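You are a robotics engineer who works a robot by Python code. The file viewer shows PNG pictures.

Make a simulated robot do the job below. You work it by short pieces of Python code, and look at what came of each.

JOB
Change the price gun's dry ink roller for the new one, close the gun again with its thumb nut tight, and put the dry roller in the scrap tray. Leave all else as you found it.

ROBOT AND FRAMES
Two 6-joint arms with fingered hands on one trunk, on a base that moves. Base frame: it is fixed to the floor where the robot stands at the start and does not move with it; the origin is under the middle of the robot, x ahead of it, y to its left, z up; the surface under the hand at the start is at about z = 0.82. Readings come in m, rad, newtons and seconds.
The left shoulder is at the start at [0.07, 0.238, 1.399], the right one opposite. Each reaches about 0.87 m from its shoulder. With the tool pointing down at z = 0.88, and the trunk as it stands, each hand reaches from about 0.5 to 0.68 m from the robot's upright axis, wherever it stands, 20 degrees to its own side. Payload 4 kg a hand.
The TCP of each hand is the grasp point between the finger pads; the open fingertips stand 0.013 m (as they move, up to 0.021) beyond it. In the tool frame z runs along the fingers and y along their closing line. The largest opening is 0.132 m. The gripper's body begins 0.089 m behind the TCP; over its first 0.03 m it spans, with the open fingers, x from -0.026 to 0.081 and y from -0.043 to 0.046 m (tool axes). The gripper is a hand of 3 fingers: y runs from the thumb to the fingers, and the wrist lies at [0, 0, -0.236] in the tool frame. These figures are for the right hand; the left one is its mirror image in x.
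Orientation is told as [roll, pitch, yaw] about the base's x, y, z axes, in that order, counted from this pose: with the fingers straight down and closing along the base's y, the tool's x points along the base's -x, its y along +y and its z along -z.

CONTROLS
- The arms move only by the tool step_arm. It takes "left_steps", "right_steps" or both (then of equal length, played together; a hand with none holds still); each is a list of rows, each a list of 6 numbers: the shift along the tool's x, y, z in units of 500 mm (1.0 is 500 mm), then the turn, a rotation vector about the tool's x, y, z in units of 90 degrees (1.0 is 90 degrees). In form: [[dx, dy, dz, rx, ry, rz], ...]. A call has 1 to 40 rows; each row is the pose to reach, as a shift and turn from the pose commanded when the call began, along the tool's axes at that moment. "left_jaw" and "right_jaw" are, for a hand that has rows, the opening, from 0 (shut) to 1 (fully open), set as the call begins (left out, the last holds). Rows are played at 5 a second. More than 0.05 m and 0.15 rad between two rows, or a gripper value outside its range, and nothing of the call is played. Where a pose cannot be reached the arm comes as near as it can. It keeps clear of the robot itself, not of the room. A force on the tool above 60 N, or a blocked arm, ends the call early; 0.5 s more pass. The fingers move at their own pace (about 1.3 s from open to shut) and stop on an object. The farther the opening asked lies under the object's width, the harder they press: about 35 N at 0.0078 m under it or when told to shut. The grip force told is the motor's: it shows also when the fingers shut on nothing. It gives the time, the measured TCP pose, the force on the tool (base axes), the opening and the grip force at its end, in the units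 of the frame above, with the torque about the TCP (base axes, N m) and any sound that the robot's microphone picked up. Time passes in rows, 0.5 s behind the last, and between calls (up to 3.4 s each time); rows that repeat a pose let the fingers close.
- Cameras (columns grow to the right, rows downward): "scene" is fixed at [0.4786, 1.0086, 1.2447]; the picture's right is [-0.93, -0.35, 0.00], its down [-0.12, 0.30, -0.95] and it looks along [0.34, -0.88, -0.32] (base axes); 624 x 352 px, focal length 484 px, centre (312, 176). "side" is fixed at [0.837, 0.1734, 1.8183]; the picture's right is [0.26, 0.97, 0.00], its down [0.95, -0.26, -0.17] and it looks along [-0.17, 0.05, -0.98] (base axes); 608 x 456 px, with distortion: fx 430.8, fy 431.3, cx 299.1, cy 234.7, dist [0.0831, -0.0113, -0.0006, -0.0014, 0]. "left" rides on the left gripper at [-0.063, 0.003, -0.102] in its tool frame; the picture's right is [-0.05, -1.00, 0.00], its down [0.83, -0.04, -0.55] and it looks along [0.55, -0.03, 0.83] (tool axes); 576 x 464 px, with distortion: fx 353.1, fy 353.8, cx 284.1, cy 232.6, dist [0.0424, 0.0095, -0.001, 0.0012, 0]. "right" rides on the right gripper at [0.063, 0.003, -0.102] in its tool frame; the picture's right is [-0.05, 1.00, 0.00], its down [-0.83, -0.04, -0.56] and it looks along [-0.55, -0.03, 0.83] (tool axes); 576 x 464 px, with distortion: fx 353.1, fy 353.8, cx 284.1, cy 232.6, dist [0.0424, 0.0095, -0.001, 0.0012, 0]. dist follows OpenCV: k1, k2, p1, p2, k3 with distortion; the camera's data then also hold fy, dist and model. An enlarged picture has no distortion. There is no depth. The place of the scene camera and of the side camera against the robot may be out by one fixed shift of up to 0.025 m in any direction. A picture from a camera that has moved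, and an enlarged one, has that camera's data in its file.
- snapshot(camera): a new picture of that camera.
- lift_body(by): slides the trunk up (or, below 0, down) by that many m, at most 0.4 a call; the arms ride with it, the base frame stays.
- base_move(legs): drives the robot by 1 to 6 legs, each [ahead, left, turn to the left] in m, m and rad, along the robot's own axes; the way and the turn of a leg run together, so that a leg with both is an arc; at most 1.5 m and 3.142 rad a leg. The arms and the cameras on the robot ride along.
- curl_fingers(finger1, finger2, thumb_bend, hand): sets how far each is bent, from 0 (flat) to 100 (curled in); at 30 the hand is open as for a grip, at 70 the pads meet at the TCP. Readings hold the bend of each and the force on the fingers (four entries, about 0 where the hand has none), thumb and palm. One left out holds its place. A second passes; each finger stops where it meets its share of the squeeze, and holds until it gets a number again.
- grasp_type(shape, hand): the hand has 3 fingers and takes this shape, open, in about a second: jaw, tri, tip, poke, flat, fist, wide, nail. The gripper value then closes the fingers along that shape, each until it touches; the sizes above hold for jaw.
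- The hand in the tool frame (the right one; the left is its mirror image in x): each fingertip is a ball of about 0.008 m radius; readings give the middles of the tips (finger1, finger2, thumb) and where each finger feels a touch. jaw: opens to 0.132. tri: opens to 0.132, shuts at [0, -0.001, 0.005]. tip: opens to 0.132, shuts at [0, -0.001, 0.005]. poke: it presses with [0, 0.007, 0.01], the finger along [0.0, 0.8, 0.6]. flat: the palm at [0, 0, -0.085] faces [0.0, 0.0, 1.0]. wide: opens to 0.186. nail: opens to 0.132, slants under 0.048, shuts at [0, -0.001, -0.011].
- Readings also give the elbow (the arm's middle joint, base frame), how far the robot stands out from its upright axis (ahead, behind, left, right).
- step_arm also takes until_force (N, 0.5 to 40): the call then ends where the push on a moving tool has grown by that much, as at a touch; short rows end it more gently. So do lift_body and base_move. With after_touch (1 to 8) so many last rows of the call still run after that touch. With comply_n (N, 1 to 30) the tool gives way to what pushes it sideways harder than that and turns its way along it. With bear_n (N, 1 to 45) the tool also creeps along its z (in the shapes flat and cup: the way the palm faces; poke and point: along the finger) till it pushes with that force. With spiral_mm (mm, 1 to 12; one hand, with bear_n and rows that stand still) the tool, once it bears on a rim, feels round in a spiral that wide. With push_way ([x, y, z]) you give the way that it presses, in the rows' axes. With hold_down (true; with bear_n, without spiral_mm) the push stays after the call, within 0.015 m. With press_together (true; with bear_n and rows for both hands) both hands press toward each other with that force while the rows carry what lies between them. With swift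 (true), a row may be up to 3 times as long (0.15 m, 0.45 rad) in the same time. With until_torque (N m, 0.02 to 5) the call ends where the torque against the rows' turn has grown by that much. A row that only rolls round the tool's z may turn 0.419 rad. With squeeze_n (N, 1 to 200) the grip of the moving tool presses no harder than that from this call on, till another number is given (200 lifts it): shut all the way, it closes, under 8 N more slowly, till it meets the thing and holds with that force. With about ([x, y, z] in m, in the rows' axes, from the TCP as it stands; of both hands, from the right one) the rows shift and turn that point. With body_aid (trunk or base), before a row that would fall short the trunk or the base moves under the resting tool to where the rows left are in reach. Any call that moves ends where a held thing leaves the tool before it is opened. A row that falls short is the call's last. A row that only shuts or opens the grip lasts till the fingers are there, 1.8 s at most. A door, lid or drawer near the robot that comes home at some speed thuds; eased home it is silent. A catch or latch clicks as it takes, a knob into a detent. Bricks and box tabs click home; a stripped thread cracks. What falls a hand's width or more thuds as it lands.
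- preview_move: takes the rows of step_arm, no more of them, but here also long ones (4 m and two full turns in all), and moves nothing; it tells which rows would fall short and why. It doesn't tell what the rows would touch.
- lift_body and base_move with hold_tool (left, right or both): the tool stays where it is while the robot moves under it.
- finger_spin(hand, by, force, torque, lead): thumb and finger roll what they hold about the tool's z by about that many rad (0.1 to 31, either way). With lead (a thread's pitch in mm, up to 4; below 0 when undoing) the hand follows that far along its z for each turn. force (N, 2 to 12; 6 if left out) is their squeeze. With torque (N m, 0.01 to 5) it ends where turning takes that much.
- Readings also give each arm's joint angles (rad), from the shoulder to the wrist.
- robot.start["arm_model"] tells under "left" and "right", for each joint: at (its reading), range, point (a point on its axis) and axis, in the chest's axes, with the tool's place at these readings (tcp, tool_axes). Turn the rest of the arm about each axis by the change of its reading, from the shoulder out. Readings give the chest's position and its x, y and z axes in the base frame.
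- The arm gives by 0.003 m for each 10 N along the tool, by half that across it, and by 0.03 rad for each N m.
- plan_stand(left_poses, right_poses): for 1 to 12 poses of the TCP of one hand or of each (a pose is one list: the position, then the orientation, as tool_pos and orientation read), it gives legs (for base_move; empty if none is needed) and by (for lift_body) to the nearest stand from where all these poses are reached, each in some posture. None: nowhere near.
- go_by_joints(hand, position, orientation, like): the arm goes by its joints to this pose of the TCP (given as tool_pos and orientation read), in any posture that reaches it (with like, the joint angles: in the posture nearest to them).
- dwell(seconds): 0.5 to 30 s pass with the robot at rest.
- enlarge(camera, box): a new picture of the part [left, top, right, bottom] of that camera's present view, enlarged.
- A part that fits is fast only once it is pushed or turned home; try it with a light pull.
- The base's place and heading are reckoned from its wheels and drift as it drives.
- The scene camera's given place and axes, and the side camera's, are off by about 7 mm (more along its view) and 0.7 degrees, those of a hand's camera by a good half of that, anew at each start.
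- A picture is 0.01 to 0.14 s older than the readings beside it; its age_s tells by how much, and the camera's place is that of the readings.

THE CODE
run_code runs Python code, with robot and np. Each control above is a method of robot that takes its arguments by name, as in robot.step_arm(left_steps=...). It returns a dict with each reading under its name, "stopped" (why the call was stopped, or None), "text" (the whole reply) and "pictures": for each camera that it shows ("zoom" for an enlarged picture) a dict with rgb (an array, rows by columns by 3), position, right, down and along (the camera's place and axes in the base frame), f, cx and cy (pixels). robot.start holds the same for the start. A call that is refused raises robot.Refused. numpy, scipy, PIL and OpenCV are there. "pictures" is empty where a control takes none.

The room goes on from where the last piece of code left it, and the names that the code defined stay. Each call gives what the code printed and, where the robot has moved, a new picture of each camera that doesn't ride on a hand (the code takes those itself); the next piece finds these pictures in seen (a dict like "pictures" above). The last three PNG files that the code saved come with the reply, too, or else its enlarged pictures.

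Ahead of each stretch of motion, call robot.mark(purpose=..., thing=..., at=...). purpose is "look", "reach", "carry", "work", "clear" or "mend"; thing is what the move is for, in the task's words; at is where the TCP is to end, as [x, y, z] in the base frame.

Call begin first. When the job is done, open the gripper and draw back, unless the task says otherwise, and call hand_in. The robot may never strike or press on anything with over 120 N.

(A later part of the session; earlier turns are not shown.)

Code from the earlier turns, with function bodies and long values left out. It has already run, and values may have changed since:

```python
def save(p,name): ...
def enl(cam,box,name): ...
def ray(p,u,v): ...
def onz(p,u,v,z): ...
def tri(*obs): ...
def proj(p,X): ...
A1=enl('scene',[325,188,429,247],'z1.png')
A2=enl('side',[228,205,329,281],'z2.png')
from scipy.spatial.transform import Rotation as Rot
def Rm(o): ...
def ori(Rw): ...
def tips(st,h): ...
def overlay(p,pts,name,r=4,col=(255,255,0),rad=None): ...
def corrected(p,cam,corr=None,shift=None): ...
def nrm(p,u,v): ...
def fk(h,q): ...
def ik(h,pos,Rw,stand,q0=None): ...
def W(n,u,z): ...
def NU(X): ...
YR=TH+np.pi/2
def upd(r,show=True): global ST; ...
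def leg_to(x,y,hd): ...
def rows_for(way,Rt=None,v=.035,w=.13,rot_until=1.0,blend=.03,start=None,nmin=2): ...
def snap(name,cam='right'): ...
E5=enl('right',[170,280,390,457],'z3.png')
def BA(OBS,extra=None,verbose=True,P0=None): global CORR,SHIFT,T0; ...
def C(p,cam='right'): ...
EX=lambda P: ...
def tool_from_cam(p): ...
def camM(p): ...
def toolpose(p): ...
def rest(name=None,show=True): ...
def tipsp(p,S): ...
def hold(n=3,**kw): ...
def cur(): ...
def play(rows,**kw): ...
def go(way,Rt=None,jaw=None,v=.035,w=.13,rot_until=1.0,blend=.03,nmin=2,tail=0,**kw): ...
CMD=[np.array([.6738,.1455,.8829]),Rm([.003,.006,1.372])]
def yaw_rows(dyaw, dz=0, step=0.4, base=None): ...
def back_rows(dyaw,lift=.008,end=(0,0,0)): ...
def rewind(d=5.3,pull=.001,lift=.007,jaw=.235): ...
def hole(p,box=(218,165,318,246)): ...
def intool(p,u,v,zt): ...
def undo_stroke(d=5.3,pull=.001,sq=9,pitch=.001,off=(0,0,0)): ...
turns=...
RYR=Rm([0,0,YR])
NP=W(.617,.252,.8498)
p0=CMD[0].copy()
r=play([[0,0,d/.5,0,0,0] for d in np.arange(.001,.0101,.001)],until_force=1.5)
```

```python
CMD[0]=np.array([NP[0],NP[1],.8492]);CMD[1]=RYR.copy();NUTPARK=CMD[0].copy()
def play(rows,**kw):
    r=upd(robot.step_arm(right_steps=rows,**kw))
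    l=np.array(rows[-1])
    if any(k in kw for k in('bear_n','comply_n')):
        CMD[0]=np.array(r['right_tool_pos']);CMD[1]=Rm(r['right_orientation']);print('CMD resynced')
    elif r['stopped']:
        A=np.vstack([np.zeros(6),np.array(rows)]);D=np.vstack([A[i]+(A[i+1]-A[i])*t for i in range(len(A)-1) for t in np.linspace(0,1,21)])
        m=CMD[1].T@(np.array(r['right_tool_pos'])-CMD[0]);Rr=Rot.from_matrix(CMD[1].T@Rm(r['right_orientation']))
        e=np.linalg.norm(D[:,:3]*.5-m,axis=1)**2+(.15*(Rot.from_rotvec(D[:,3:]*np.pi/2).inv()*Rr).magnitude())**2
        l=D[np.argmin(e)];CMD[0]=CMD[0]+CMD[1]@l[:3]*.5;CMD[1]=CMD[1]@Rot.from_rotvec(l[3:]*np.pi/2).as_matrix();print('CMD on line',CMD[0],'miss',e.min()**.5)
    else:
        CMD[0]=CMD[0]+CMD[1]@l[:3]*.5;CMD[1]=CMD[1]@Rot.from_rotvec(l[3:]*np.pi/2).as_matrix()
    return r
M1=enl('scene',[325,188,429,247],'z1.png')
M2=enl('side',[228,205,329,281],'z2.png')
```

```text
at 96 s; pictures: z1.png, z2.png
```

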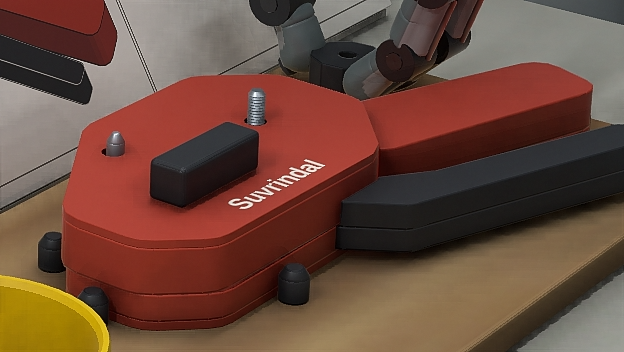

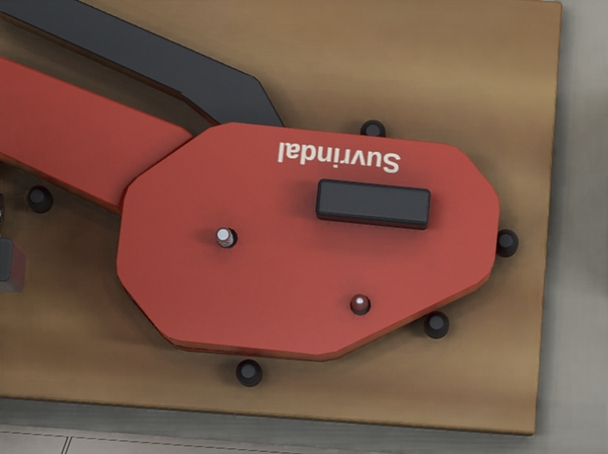

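```python
m1=C(M1,'scene');m2=C(M2,'side');a2=C(A2,'side');a1=C(A1,'scene')
print('stud',tri((m1,256,89),(m2,223.5,235)),'pin',tri((m1,115.5,132),(m2,359.5,301)))
for a,b in [((256,128),(318,181)),((227,121),(316,218)),((151,160),(428,227)),((182,174),(431,190))]: 
    X,e=tri((m1,*a),(m2,*b));print(NU(X),e)
print('cover z',tri((m1,62,212),(m2,492,279)),tri((m1,139,242),(m2,500,198)))
rc=[onz(m2,u,v,.8768) for u,v in[(318,181),(431,190),(428,227),(316,218)]]
RIB=np.mean(rc,0);d=rc[1]-rc[0]+rc[2]-rc[3];RIBYAW=np.arctan2(d[1],d[0]);print('rib',RIB,NU(RIB),RIBYAW,YR)
print('holes',NU(onz(m2,227,238.5,.864)),NU(onz(m2,360.5,304.5,.864)))
poly=[(222,124),(457,145),(500,198),(492,279),(331,354),(173,343),(117,268),(124,192)]
COV=np.array([NU(onz(m2,u,v,.864)) for u,v in poly])[:,:2]-NU(RIB)[:2];print(COV)
e5=C(E5)
print('block',[NU(onz(e5,u,v,.8332)) for u,v in[(104,216),(225,213),(231,279),(122,284)]],'card',NU(onz(e5,540,240,.8235)),NU(onz(e5,576,283,.8235)),'edge',NU(onz(e5,576,302,.8215)),NU(onz(e5,47,320,.8215)))
import matplotlib;matplotlib.use('Agg');import matplotlib.pyplot as plt
fig,ax=plt.subplots(figsize=(8,7))
def rect(n0,n1,u0,u1,**k): ax.plot([u0,u1,u1,u0,u0],[n0,n0,n1,n1,n0],**k)
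rect(.454,.75,.088,.35,c='k');rect(.482,.652,.213,.35,c='brown');rect(.496,.541,.130,.175,c='brown');rect(.663,.75,.143,.35,c='b')
for ang,n_,u_,c in[(0,.586,.152,'r'),(-.6,.600,.150,'g'),(.6,.57,.16,'m')]:
    Q=COV@np.array([[np.cos(ang),np.sin(ang)],[-np.sin(ang),np.cos(ang)]])+[n_,u_];Q=np.vstack([Q,Q[:1]]);ax.plot(Q[:,1],Q[:,0],c=c);ax.plot(u_,n_,'x',c=c)
ax.set_aspect('equal');ax.grid();fig.savefig('z1.png',dpi=70)
```

```text
stud (array([0.6724, 0.1469, 0.8755]), [6.278558786489868e-05, 6.278558786484272e-05]) pin (array([0.7078, 0.1897, 0.8713]), [2.2362191533080642e-05, 2.236219153319178e-05])
[0.5663 0.39   0.8782] [0.00038045202382848284, 0.00038045202382839215]
[0.5789 0.3898 0.877 ] [0.0008103655951954913, 0.0008103655951953692]
[0.579  0.4313 0.8771] [0.0006345581554841422, 0.0006345581554841324]
[0.5658 0.4318 0.8764] [0.0002913411638786777, 0.0002913411638786624]
cover z (array([0.7102, 0.2393, 0.8636]), [0.0007579535473387396, 0.0007579535473387456]) (array([0.6817, 0.25  , 0.863 ]), [0.00031349943815501944, 0.0003134994381553827])
rib [0.6748 0.2032 0.8768] [0.5726 0.4108 0.8768] 1.243355256869187 1.2409290981679684
holes [0.5881 0.3572 0.864 ] [0.6086 0.409  0.864 ]
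[[-0.0277 -0.0596]
 [-0.027   0.0291]
 [-0.0083  0.0467]
 [ 0.0224  0.0461]
 [ 0.0553 -0.0111]
 [ 0.0561 -0.0698]
 [ 0.0299 -0.0933]
 [ 0.0012 -0.0936]]
block [array([0.496 , 0.1747, 0.8332]), array([0.5415, 0.174 , 0.8332]), array([0.5399, 0.1316, 0.8332]), array([0.4959, 0.1306, 0.8332])] card [0.6647 0.1364 0.8235] [0.6828 0.1055 0.8235] edge [0.6854 0.088  0.8215] [0.4539 0.0868 0.8215]
Traceback (most recent call last):
  File "code35", line 14, in <module>
    import matplotlib;matplotlib.use('Agg');import matplotlib.pyplot as plt
    ^^^^^^^^^^^^^^^^^
ModuleNotFoundError: No module named 'matplotlib'
at 96 s; pictures: none, as the robot has not moved
```

```python
def dense_poly(Q,k=12):
    return np.vstack([Q[i]+(Q[(i+1)%len(Q)]-Q[i])*t for i in range(len(Q)) for t in np.linspace(0,1,k,endpoint=False)])
DC=dense_poly(COV)
def drect(Q,n0,n1,u0,u1):
    dn=np.maximum(np.maximum(n0-Q[:,0],Q[:,0]-n1),0);du=np.maximum(np.maximum(u0-Q[:,1],Q[:,1]-u1),0);return np.hypot(dn,du).min()
for ang in np.arange(-.9,.21,.15):
    Q0=DC@np.array([[np.cos(ang),np.sin(ang)],[-np.sin(ang),np.cos(ang)]]);best=None
    for n_ in np.arange(.56,.63,.002):
        for u_ in np.arange(.12,.19,.002):
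            Q=Q0+[n_,u_];cl=min(drect(Q,.482,.652,.213,.5),drect(Q,.496,.541,.130,.175),drect(Q,.663,.8,.136,.5))
            ov=.088-Q[:,1].min()
            if cl>=.009 and (best is None or ov-cl*.5<best[0]-best[1]*.5): best=(ov,cl,n_,u_,Q.mean(0))
    print(round(ang,2),best)
for yw in (YR,YR-.45):
    q,e,m,el=ik('right',W(.595,.155,.835),Rm([0,0,yw]),(.0387,.226,.466,1.398),[.5,.2,0,1,0,-1.5,-2.4]);print(q,e,m)
q,e,m,el=ik('right',W(.517,.153,.855),RYR,(.0387,.226,.466,1.398),[.5,.2,0,1,0,-1.5,-2.4]);print(q,e,m)
```

```text
-0.9 (np.float64(0.043296038900866515), np.float64(0.009296142422958115), np.float64(0.6020000000000001), np.float64(0.132), array([0.5898, 0.106 ]))
-0.75 (np.float64(0.03127505454336457), np.float64(0.009149755521878022), np.float64(0.6060000000000001), np.float64(0.14600000000000002), array([0.5978, 0.1185]))
-0.6 (np.float64(0.02189818553942649), np.float64(0.009781405268407123), np.float64(0.6080000000000001), np.float64(0.16000000000000003), array([0.604 , 0.1316]))
-0.45 (np.float64(0.02702666401515573), np.float64(0.009344958311558599), np.float64(0.5960000000000001), np.float64(0.15800000000000003), array([0.5963, 0.1293]))
-0.3 (np.float64(0.029976132794180987), np.float64(0.009933825164602533), np.float64(0.5900000000000001), np.float64(0.15600000000000003), array([0.5946, 0.1277]))
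-0.15 (np.float64(0.02872526885465858), np.float64(0.009579696835797069), np.float64(0.5840000000000001), np.float64(0.15600000000000003), array([0.5928, 0.1287]))
0.0 (np.float64(0.025638045708392204), np.float64(0.010290526283951745), np.float64(0.5800000000000001), np.float64(0.15600000000000003), array([0.5927, 0.1303]))
0.15 (np.float64(0.02641172687676495), np.float64(0.010058018314004602), np.float64(0.5820000000000001), np.float64(0.15400000000000003), array([0.5984, 0.1305]))
[-0.0301  0.69    0.      1.3732  0.7019 -1.3916 -2.4726] 1.3707008790748603e-08 0.5293255898140545
[-0.0299  0.69    0.      1.3731  0.7019 -1.3916 -2.0227] 1.3857564268465752e-08 0.6155092051916766
[-0.2975  0.7674  0.      1.7325  0.7395 -1.3942 -2.2315] 6.307628918037405e-11 0.6129140562571491
at 96 s; pictures: none, as the robot has not moved
```

```python
robot.mark(purpose='clear',thing='thumb nut',at=[NP[0],NP[1],.89])
rows=[[0]*6]+rows_for([CMD[0]+[0,0,.035]],None,v=.02)
r=play(rows,right_jaw=.25)
K3=snap('z1.png')
RG=W(.5722,.4075,.879)
robot.mark(purpose='reach',thing='price gun cover',at=RG.tolist())
r=go([W(.61,.28,.91),[RG[0],RG[1],.91],[RG[0],RG[1],.895]],RYR,jaw=.18,v=.03,blend=.02)
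K4=snap('z2.png');G=enl('scene',[325,175,429,234],'z3.png')
print([intool(K4,*proj(C(K4),X),0) for X in []],proj(C(K4),RIB))
```

```text
t 97.8 stop None | pos [0.6658 0.0376 0.8848] nu [0.6177 0.2512 0.8848] ori [0.002, -0.001, 1.239] F [0.3, 0.1, 0.2] T [0.01, 0.0, -0.02] w 0.0314 grip 0.2 ff [0.0, 0.0, 0.0, 0.0, 0.0, 0.0]
   > right joints allow a turn about the tool's z of: [5.411, -0.524]
t 100.0 stop None | pos [0.6743 0.2    0.8952] nu [0.5732 0.4076 0.8952] ori [0.002, -0.001, 1.239] F [0.1, 0.2, 0.6] T [0.01, 0.01, 0.05] w 0.0236 grip 0.0 ff [0.0, 0.0, 0.0, 0.0, 0.0, 0.0]
   > right joints allow a turn about the tool's z of: [5.411, -0.524]
[] [269.8909 197.6773]
at 100 s; pictures: scene, side, z1.png, z2.png, z3.png
```

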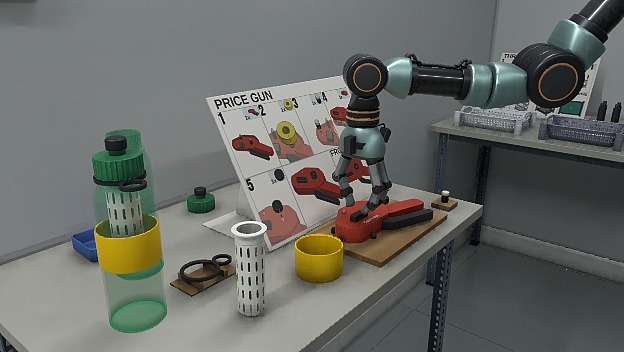

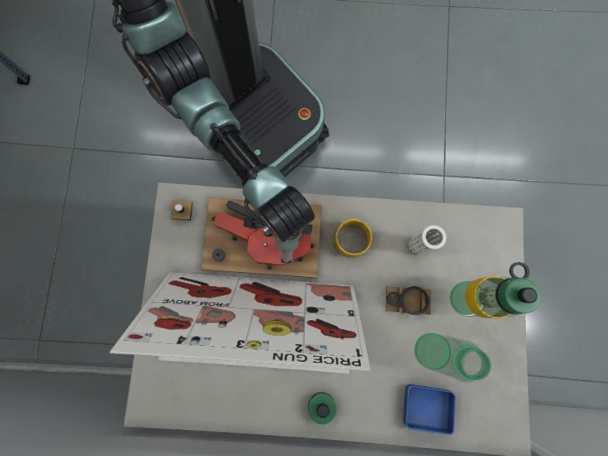

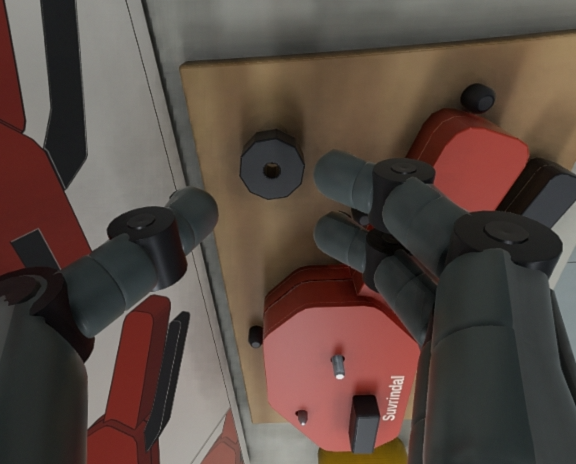

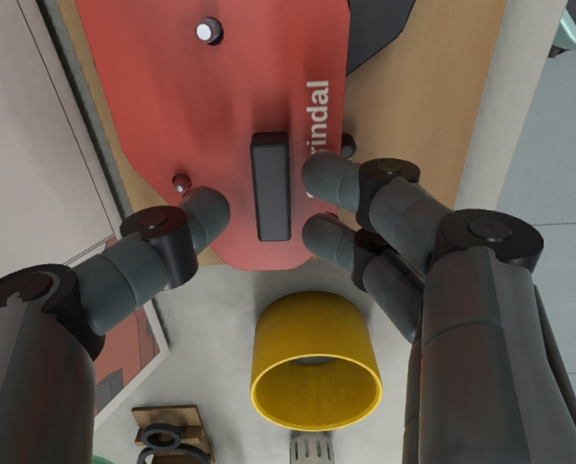

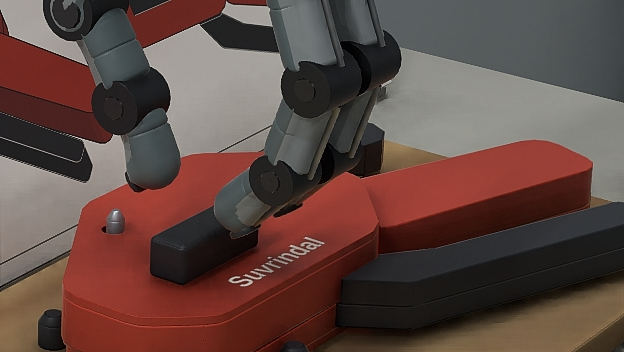

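```python
rt=[intool(K4,u,v,.0182) for u,v in[(252,146),(289,145),(291,240),(258,241)]];print(np.array(rt),np.mean(rt,0))
dy=np.mean(rt,0)[1]-.0006;print(dy)
RG=RG+RYR[:,1]*np.clip(dy,-.002,.002)
r=go([RG],RYR,v=.01)
r=hold(1,right_jaw=0,squeeze_n=22)
print(r['right_fingertips'])
K5=snap('z1.png');G=enl('scene',[325,175,429,234],'z2.png')
```

```text
[[ 0.0177 -0.0038  0.0182]
 [ 0.0174  0.0091  0.0182]
 [-0.023   0.0083  0.0182]
 [-0.0228 -0.0053  0.0182]] [-0.0027  0.0021  0.0182]
0.001453824259036163
t 101.0 stop None | pos [0.6713 0.2007 0.8784] nu [0.5701 0.4073 0.8784] ori [0.002, -0.001, 1.239] F [0.0, -0.3, -0.2] T [-0.03, 0.01, -0.02] w 0.0236 grip 0.1 ff [0.0, 0.0, 0.0, 0.1, 0.0, 0.0]
   > right joints allow a turn about the tool's z of: [5.411, -0.524]
t 102.1 stop None | pos [0.6713 0.2006 0.8784] nu [0.5701 0.4072 0.8784] ori [0.002, -0.001, 1.239] F [0.1, -0.1, 0.0] T [0.0, 0.0, -0.04] w 0.0093 grip 22.7 ff [6.2, 5.3, 0.1, 0.0, 11.4, 0.0]
   > right joints allow a turn about the tool's z of: [5.411, -0.524]
[[0.0123, 0.0131, 0.0058], [-0.0126, 0.0132, 0.0046], [-0.0004, -0.0122, 0.0035]]
at 102 s; pictures: scene, side, z1.png, z2.png
```

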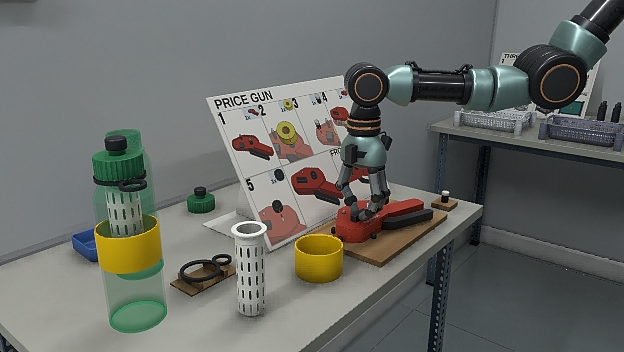

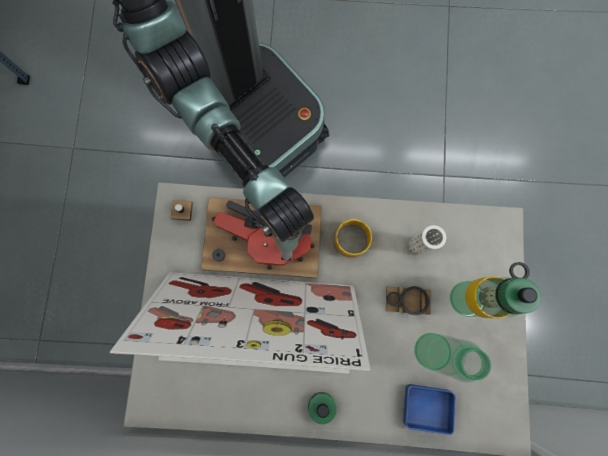

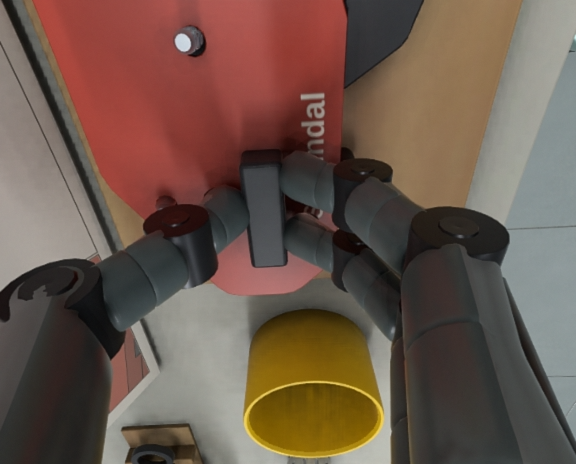

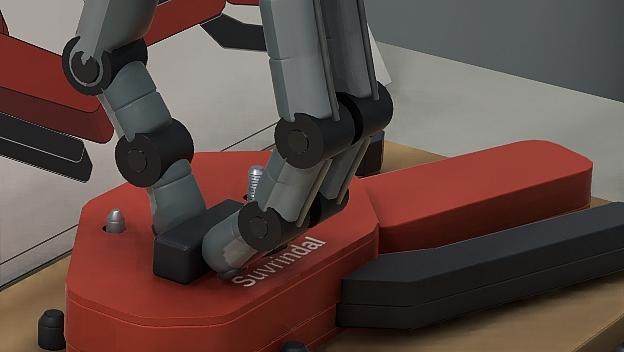

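```python
COVPOSE=CMD[0].copy();print(COVPOSE)
Kz=enl('right',[130,0,290,129],'z3.png')
robot.mark(purpose='carry',thing='price gun cover',at=W(.585,.151,.857).tolist())
rows=[[0,0,-d/.5,0,0,0] for d in(.002,.005,.009,.014,.019,.024,.029,.034,.039,.044,.048)]
r=play(rows,until_force=5)
print(r['right_fingertips'])
K6=snap('z1.png');G=enl('scene',[325,180,441,245],'z2.png')
```

```text
[0.672  0.2007 0.879 ]
t 104.7 stop None | pos [0.673  0.2016 0.9279] nu [0.5714 0.4087 0.9279] ori [0.0, -0.001, 1.239] F [0.1, 0.1, 1.2] T [0.04, 0.03, 0.04] w 0.0101 grip 22.1 ff [10.2, 10.3, 0.0, 0.1, 20.4, 0.0]
   > right joints allow a turn about the tool's z of: [5.411, -0.524]
[[0.0119, 0.0122, 0.0052], [-0.0117, 0.0118, 0.005], [0.0, -0.0131, 0.0032]]
at 105 s; pictures: scene, side, z3.png, z1.png, z2.png
```

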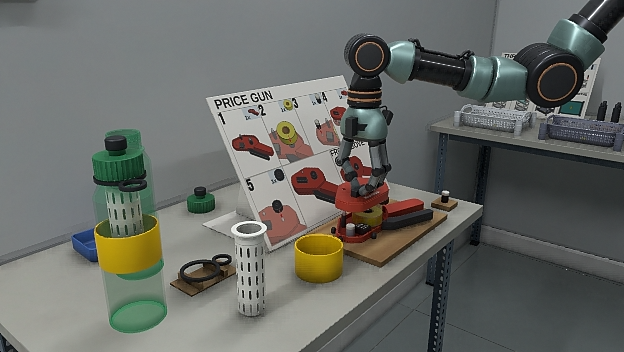

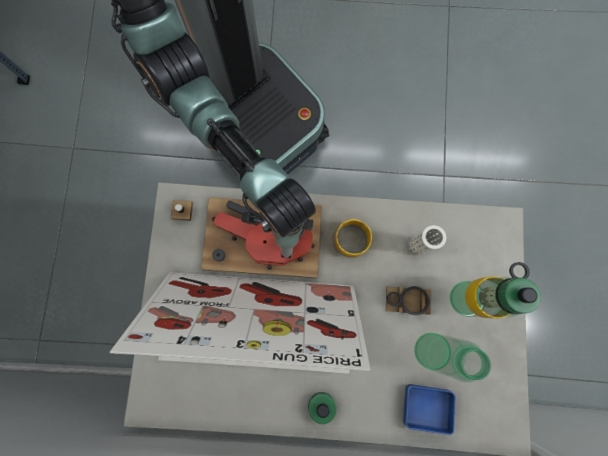

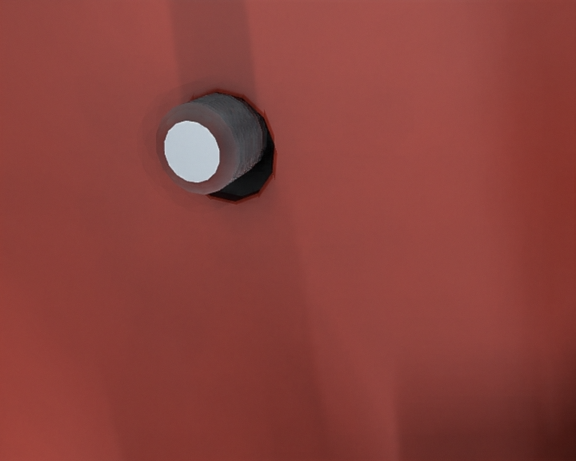

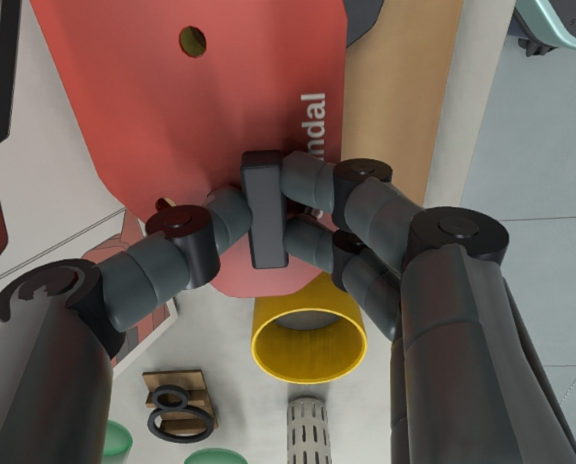

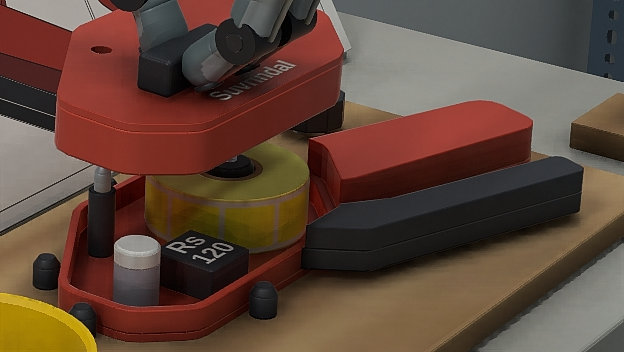

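```python
CP=W(.5835,.151,.8565)
r=go([[CP[0],CP[1],.927],[CP[0],CP[1],.866]],RYR,v=.03,blend=.025)
G=enl('scene',[350,160,490,239],'z1.png')
r=play([[0,0,d/.5,0,0,0] for d in np.arange(.0015,.0151,.0015)],until_force=2)
K7=snap('z2.png')
N2=enl('side',[228,205,329,281],'z3.png')
N1=enl('scene',[315,195,419,254],'n1.png')
```

```text
t 108.0 stop None | pos [ 0.6014 -0.0458  0.8659] nu [0.5838 0.1515 0.8659] ori [0.002, -0.003, 1.239] F [0.2, 0.5, -0.8] T [0.0, 0.02, 0.01] w 0.0093 grip 21.8 ff [10.3, 9.7, 0.1, 0.1, 20.0, 0.0]
   > right joints allow a turn about the tool's z of: [5.236, -0.524]
t 110.4 stop stopped in row 10 (right hand): the force on the tool changed by as much as was asked; the commanded pose now lies on the row's line, as far along as the tool got | pos [ 0.6033 -0.0477  0.8545] nu [0.5862 0.1503 0.8545] ori [0.002, -0.001, 1.239] F [-0.2, -0.2, -0.1] T [-0.03, 0.05, -0.02] w 0.0096 grip 21.6 ff [10.6, 10.0, 0.0, 0.0, 20.7, 0.1]
   > right joints allow a turn about the tool's z of: [5.411, -0.524]
   > stopped in row 10 (right hand): the force on the tool changed by as much as was asked; the commanded pose now lies on the row's line, as far along as the tool got
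CMD on line [ 0.601  -0.0461  0.8545] miss 0.002849620248628869
at 110 s; pictures: scene, side, z2.png, z3.png, n1.png
```

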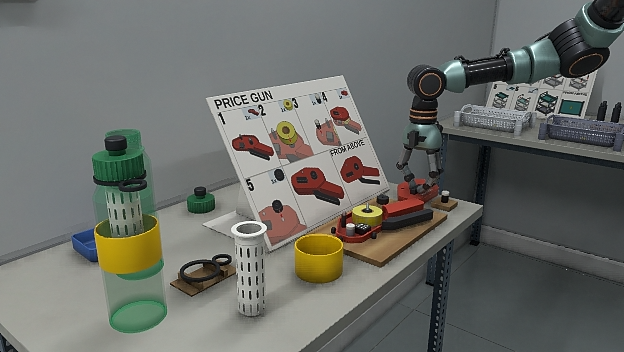

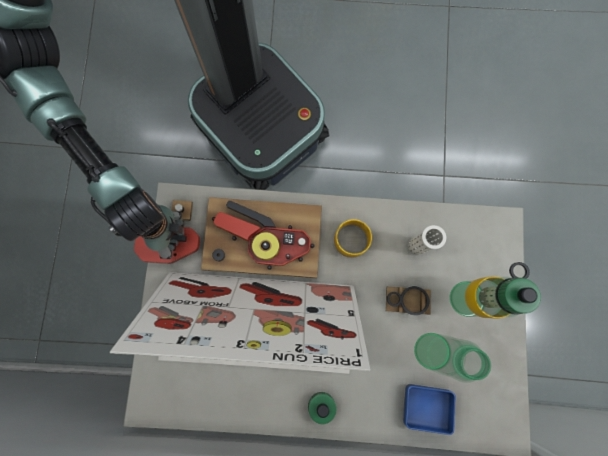

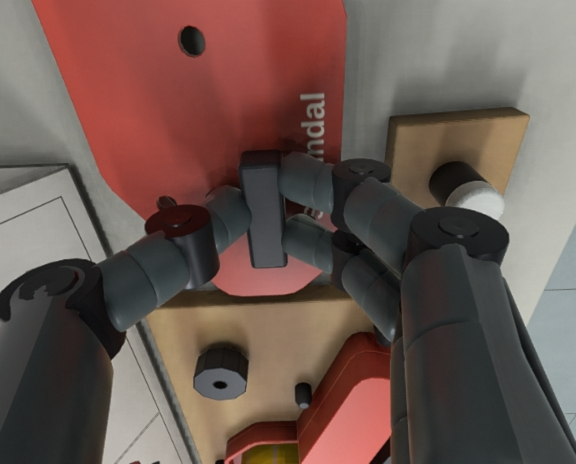

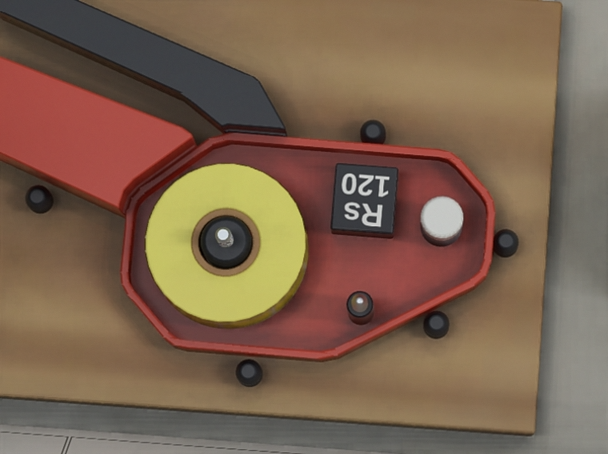

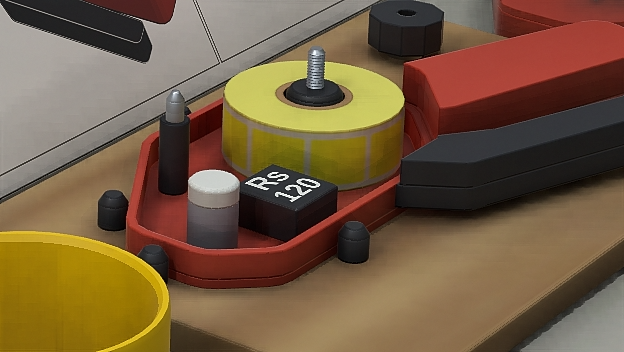

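```python
COVPARK=CMD[0].copy();print(toolpose(K7)[0],COVPARK)
n1=C(N1,'scene');n2=C(N2,'side')
DR,e=tri((n1,213.5,179.5),(n2,441.5,216.5));print('dry top',DR,NU(DR),e)
X,e=tri((n1,296,211),(n2,398,167));print('head',NU(X),e)
print([NU(onz(n2,u,v,X[2])) for u,v in[(336,164),(398,167),(394,234),(332,231)]])
X,e=tri((n1,285,251),(n2,452,151));print('rim',NU(X),e)
print('rim poly',np.array([NU(onz(n2,u,v,.845)) for u,v in[(447,158),(483,204),(479,276),(330,350)]]))
print('pin',NU(tri((n1,175,90),(n2,359.5,301))[0]),'stud',NU(tri((n1,316,48),(n2,223,234))[0]))
print('dia',43*(DR-n2['position'])@n2['along']/n2['f'], 52*(DR-n1['position'])@n1['along']/n1['f'])
print('new roller',NU(onz(C(K7),477,202,.8574)),'nut',NU(onz(C(K7),220,385,.849)),NU(onz(C(K3),272,170,.849)))
```

```text
[ 0.6033 -0.0482  0.8543] [ 0.601  -0.0461  0.8545]
dry top [0.6831 0.2274 0.86  ] [0.5727 0.4364 0.86  ] [0.00018442988583712485, 0.00018442988583714678]
head [0.5533 0.4184 0.8487] [0.0003368900285807755, 0.0003368900285808927]
[array([0.5539, 0.3946, 0.8487]), array([0.5531, 0.4182, 0.8487]), array([0.5789, 0.4189, 0.8487]), array([0.5797, 0.3953, 0.8487])]
rim [0.5444 0.4381 0.8451] [9.523816077102231e-05, 9.52381607711089e-05]
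rim poly [[0.5474 0.4365 0.845 ]
 [0.564  0.4516 0.845 ]
 [0.5917 0.4523 0.845 ]
 [0.6245 0.3984 0.845 ]]
pin [0.6083 0.4087 0.8714] stud [0.5883 0.3567 0.8752]
dia 0.01613606332730619 0.01612351706074293
new roller [0.5196 0.1464 0.8574] nut [0.6174 0.2513 0.849 ] [0.6173 0.2507 0.849 ]
at 110 s; pictures: none, as the robot has not moved
```

```python
robot.mark(purpose='clear',thing='price gun cover',at=(CMD[0]+[0,0,.035]).tolist())
rows=[[0]*6]+rows_for([CMD[0]+[0,0,.035]],None,v=.02)
r=play(rows,right_jaw=.18)
K8=snap('z1.png')
RR=Rm([0,0,YR-.21])
DG=DR-RR[:,1]*.0023;DG[2]=.8608
robot.mark(purpose='reach',thing='dry ink roller',at=DG.tolist())
r=go([W(.58,.19,.91),[DG[0],DG[1],.91],[DG[0],DG[1],.880]],RR,v=.035,blend=.02)
K9=snap('z2.png');G=enl('scene',[315,180,419,239],'z3.png')
K9z=enl('right',[200,120,340,233],'k9z.png')
print(proj(C(K9z),DR))
```

```text
t 112.5 stop None | pos [ 0.6014 -0.0468  0.8895] nu [0.5841 0.1505 0.8895] ori [0.0, -0.001, 1.239] F [0.0, 0.0, -0.4] T [-0.01, 0.02, -0.02] w 0.023 grip 0.1 ff [0.1, 0.0, 0.1, 0.0, 0.0, 0.0]
   > right joints allow a turn about the tool's z of: [5.236, -0.524]
t 115.1 stop None | pos [0.6847 0.2249 0.879 ] nu [0.5749 0.4346 0.879 ] ori [0.0, 0.001, 1.033] F [-0.1, 0.0, -0.2] T [-0.02, 0.05, 0.0] w 0.0231 grip 0.1 ff [0.0, 0.0, 0.0, 0.1, 0.1, 0.0]
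   > right joints allow a turn about the tool's z of: [5.061, -0.698]
[305.3084 289.0386]
at 115 s; pictures: scene, side, z2.png, z3.png, k9z.png
```

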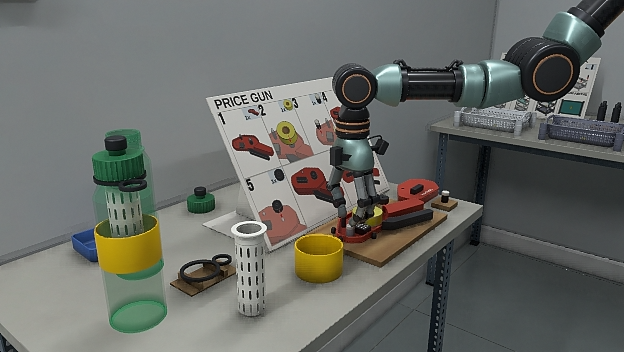

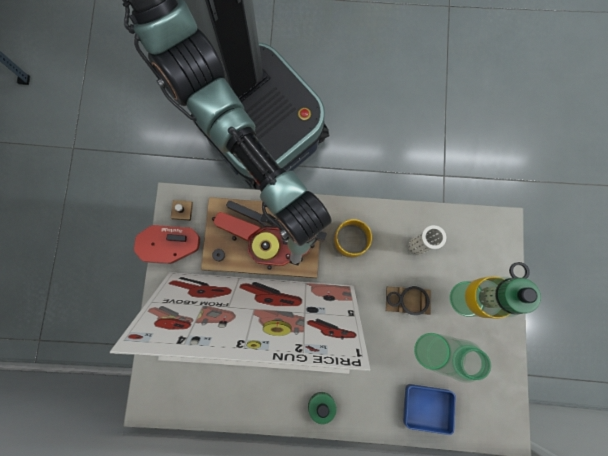

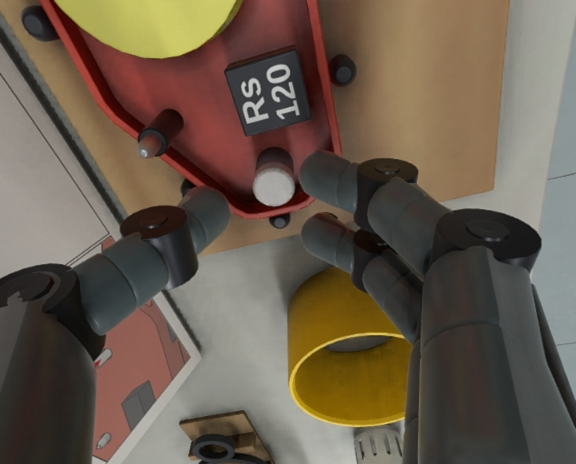

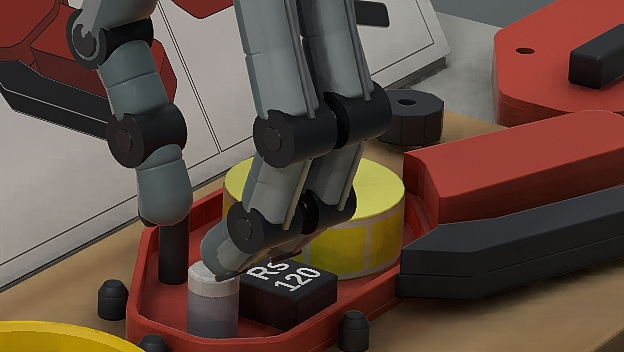

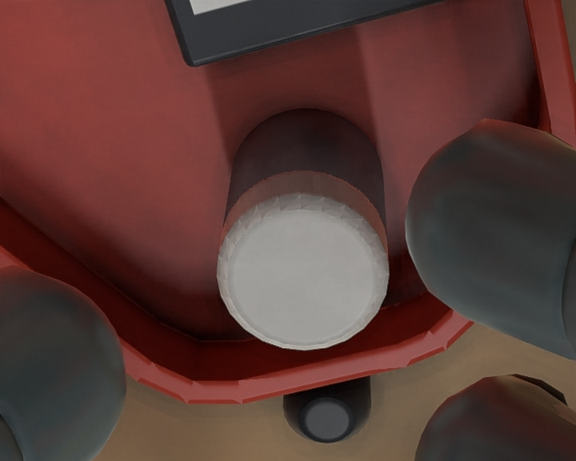

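```python
BIAS=np.array([.0015,.0006,0])
t=intool(K9z,303,276,.020)-BIAS;print(t)
DG=DG+RR@np.array([t[0],t[1]-.0023,0]);print(DG,NU(DG))
r=go([DG],RR,v=.008,until_force=4)
r=hold(1,right_jaw=0,squeeze_n=8)
print(r['right_fingertips'])
L1=snap('z1.png');G=enl('scene',[315,180,419,239],'z2.png');L1z=enl('right',[200,150,340,263],'z3.png')
```

```text
[-0.0012  0.002   0.02  ]
[0.686  0.2271 0.8608] [0.5754 0.437  0.8608]
t 116.5 stop None | pos [0.6865 0.2278 0.8616] nu [0.5757 0.4379 0.8616] ori [0.0, 0.001, 1.033] F [0.0, 0.2, 0.4] T [-0.03, -0.01, 0.01] w 0.0231 grip 0.1 ff [0.0, 0.0, 0.0, 0.0, 0.0, 0.0]
   > right joints allow a turn about the tool's z of: [5.061, -0.698]
t 117.8 stop None | pos [0.6867 0.2276 0.8617] nu [0.576  0.4378 0.8617] ori [0.0, 0.001, 1.033] F [1.2, 0.6, 0.7] T [0.0, 0.0, 0.0] w 0.0037 grip 6.5 ff [3.7, 1.8, 0.0, 0.1, 5.2, 0.0]
   > right joints allow a turn about the tool's z of: [5.061, -0.698]
[[0.0118, 0.0138, 0.0067], [-0.0117, 0.0105, 0.0062], [-0.0004, -0.0109, 0.0047]]
at 118 s; pictures: scene, side, z1.png, z2.png, z3.png
```

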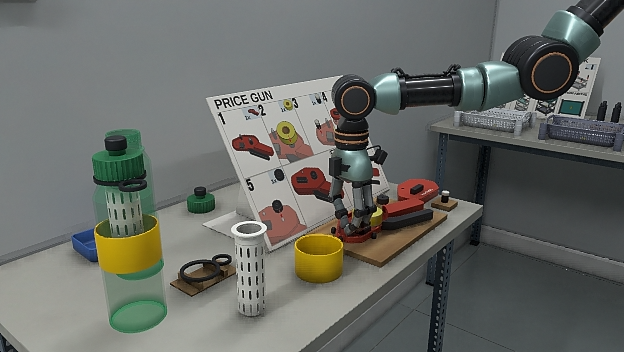

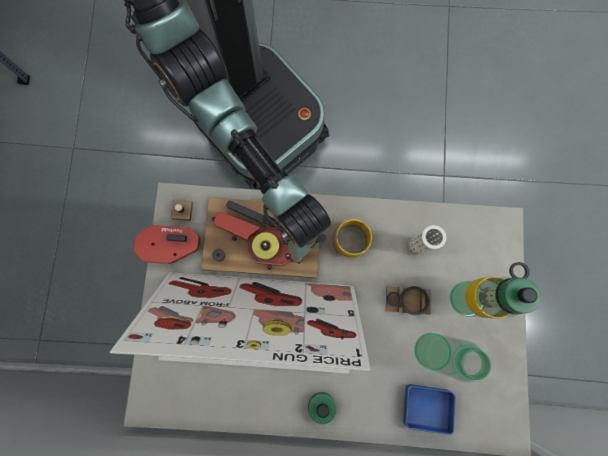

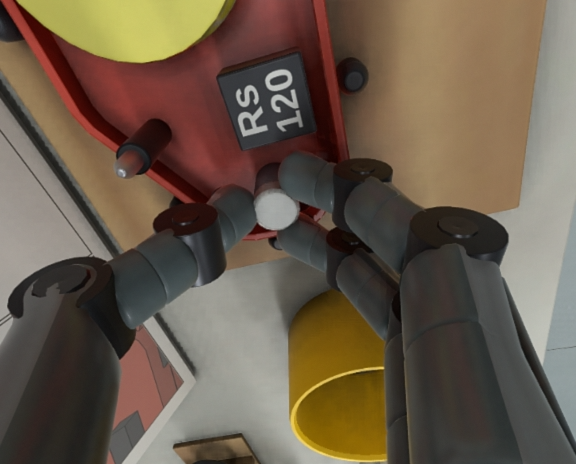

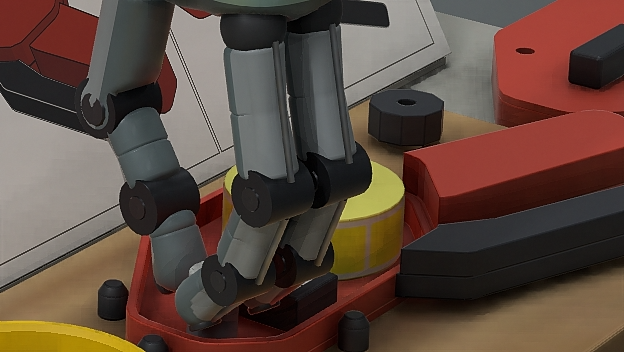

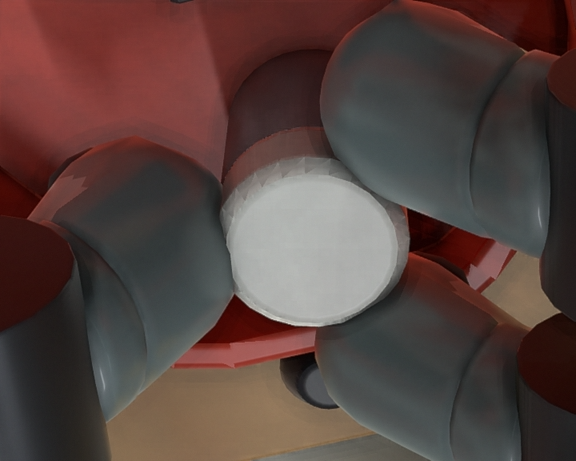

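```python
DRYPOSE=CMD[0].copy();tdry=intool(L1z,314,247,.0008);print('in tool',tdry,'axis in CMD terms',NU(DRYPOSE+RR@tdry))
DP=W(.506,.440,.856)
robot.mark(purpose='carry',thing='dry ink roller',at=DP.tolist())
rows=[[0,0,-d/.5,0,0,0] for d in(.001,.003,.006,.010,.015,.020,.025,.029)]
r=play(rows,until_force=5)
print(r['right_fingertips'])
L2=snap('z1.png');G=enl('scene',[315,180,419,239],'z2.png');L2z=enl('right',[200,120,340,233],'z3.png')
```

```text
in tool [0.0016 0.0039 0.0008] axis in CMD terms [0.5713 0.4363 0.86  ]
t 119.9 stop None | pos [0.6858 0.2274 0.8893] nu [0.5752 0.4373 0.8893] ori [0.0, -0.001, 1.033] F [0.2, -0.5, 0.4] T [0.03, -0.01, 0.01] w 0.005 grip 5.6 ff [4.6, 2.6, 0.1, 0.0, 6.2, 0.0]
   > right joints allow a turn about the tool's z of: [5.061, -0.698]
[[0.0118, 0.0138, 0.0067], [-0.0124, 0.0109, 0.0052], [-0.0004, -0.0109, 0.0036]]
at 120 s; pictures: scene, side, z1.png, z2.png, z3.png
```

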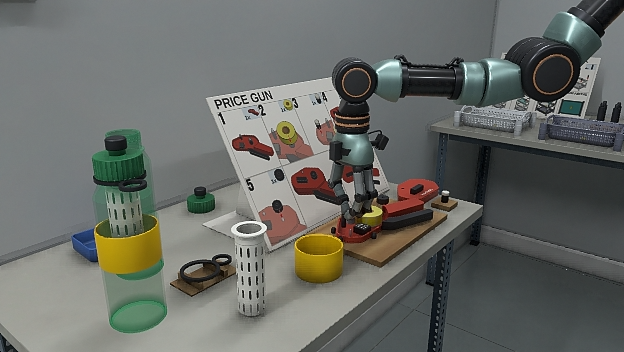

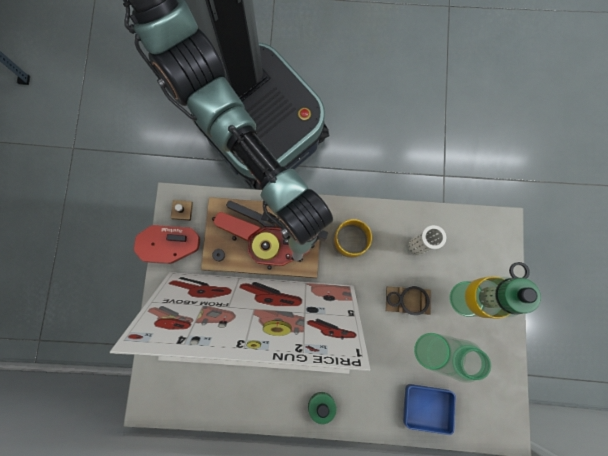

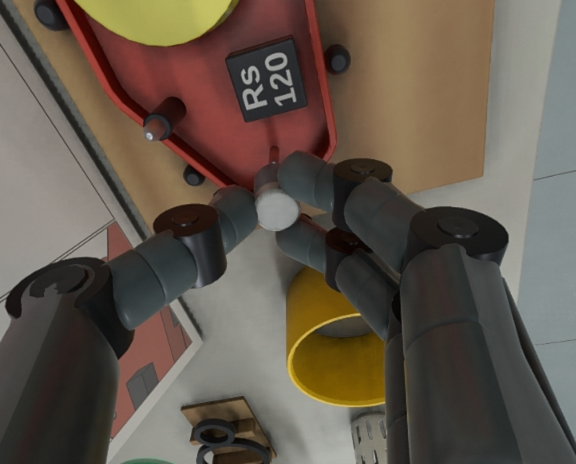

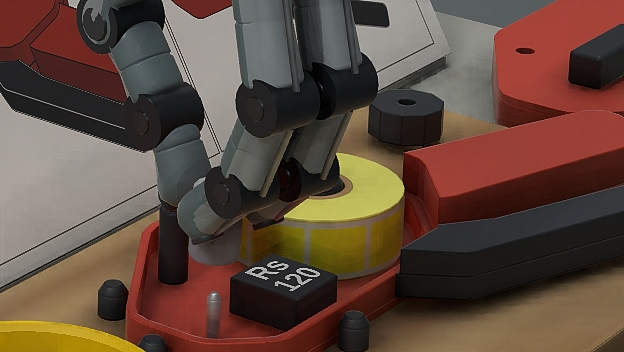

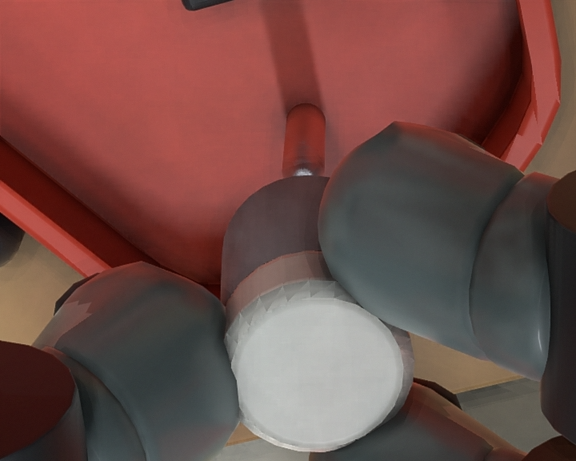

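```python
DP=W(.507,.451,.858)
r=go([[CMD[0][0],CMD[0][1],.893],[DP[0],DP[1],.893],[DP[0],DP[1],.864]],RR,v=.02,blend=.012)
r=play([[0,0,d/.5,0,0,0] for d in np.arange(.001,.0101,.001)],until_force=1.3)
L3=snap('z1.png');G=enl('scene',[325,200,429,259],'z2.png')
```

```text
t 121.7 stop None | pos [0.6272 0.2633 0.8646] nu [0.5081 0.4523 0.8646] ori [0.0, 0.001, 1.033] F [0.4, -0.3, -0.1] T [-0.02, -0.02, 0.02] w 0.0042 grip 5.5 ff [4.4, 2.6, 0.1, 0.0, 5.7, 0.0]
   > right joints allow a turn about the tool's z of: [5.061, -0.873]
t 124.1 stop stopped in row 9 (right hand): the force on the tool changed by as much as was asked; the commanded pose now lies on the row's line, as far along as the tool got | pos [0.6269 0.2628 0.8567] nu [0.508  0.4517 0.8567] ori [0.0, 0.001, 1.033] F [0.4, -0.1, 0.0] T [0.02, 0.02, -0.02] w 0.0042 grip 5.8 ff [4.8, 2.6, 0.0, 0.0, 6.0, 0.0]
   > right joints allow a turn about the tool's z of: [5.061, -0.873]
   > stopped in row 9 (right hand): the force on the tool changed by as much as was asked; the commanded pose now lies on the row's line, as far along as the tool got
CMD on line [0.6258 0.2625 0.8567] miss 0.001246409842193724
at 124 s; pictures: scene, side, z1.png, z2.png
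```

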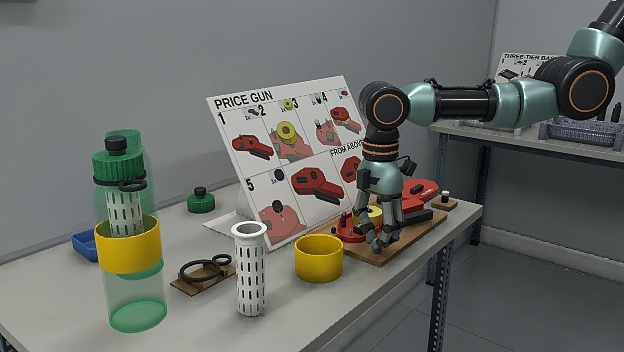

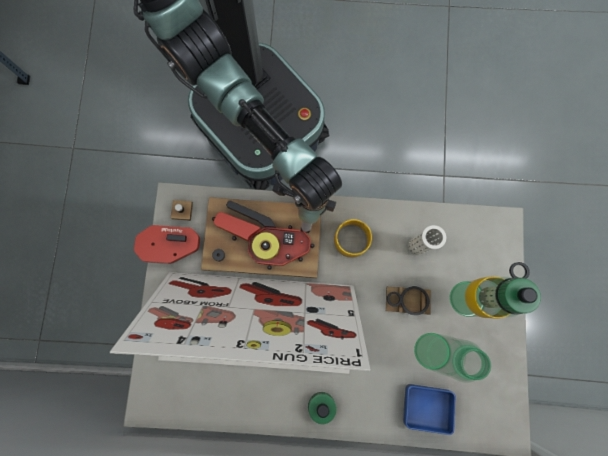

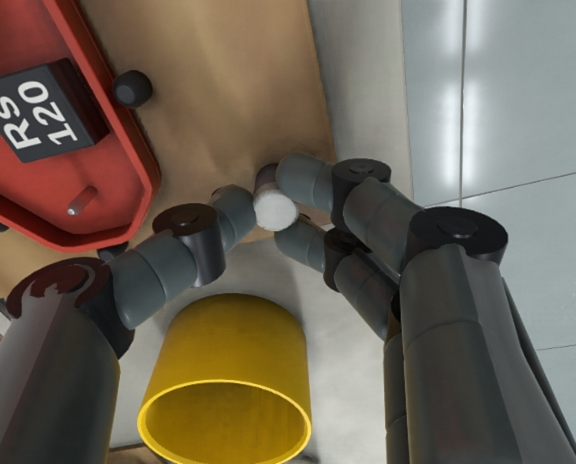

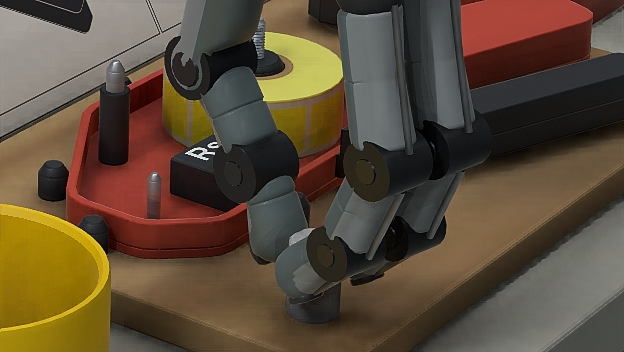

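```python
DRYPARK=CMD[0].copy()
robot.mark(purpose='clear',thing='dry ink roller',at=(CMD[0]+[0,0,.035]).tolist())
rows=[[0]*6]+rows_for([CMD[0]+[0,0,.035]],None,v=.02)
r=play(rows,right_jaw=.18)
L4=snap('z1.png')
Q1=enl('scene',[395,172,499,231],'z2.png');Q2=enl('side',[140,175,241,251],'z3.png')
```

```text
t 126.1 stop None | pos [0.625  0.2625 0.8931] nu [0.5063 0.4508 0.8931] ori [-0.002, -0.001, 1.033] F [-0.5, -0.3, 0.7] T [-0.01, 0.04, 0.0] w 0.0231 grip 0.1 ff [0.1, 0.0, 0.0, 0.0, 0.1, 0.1]
   > right joints allow a turn about the tool's z of: [5.061, -0.873]
at 126 s; pictures: scene, side, z1.png, z2.png, z3.png
```

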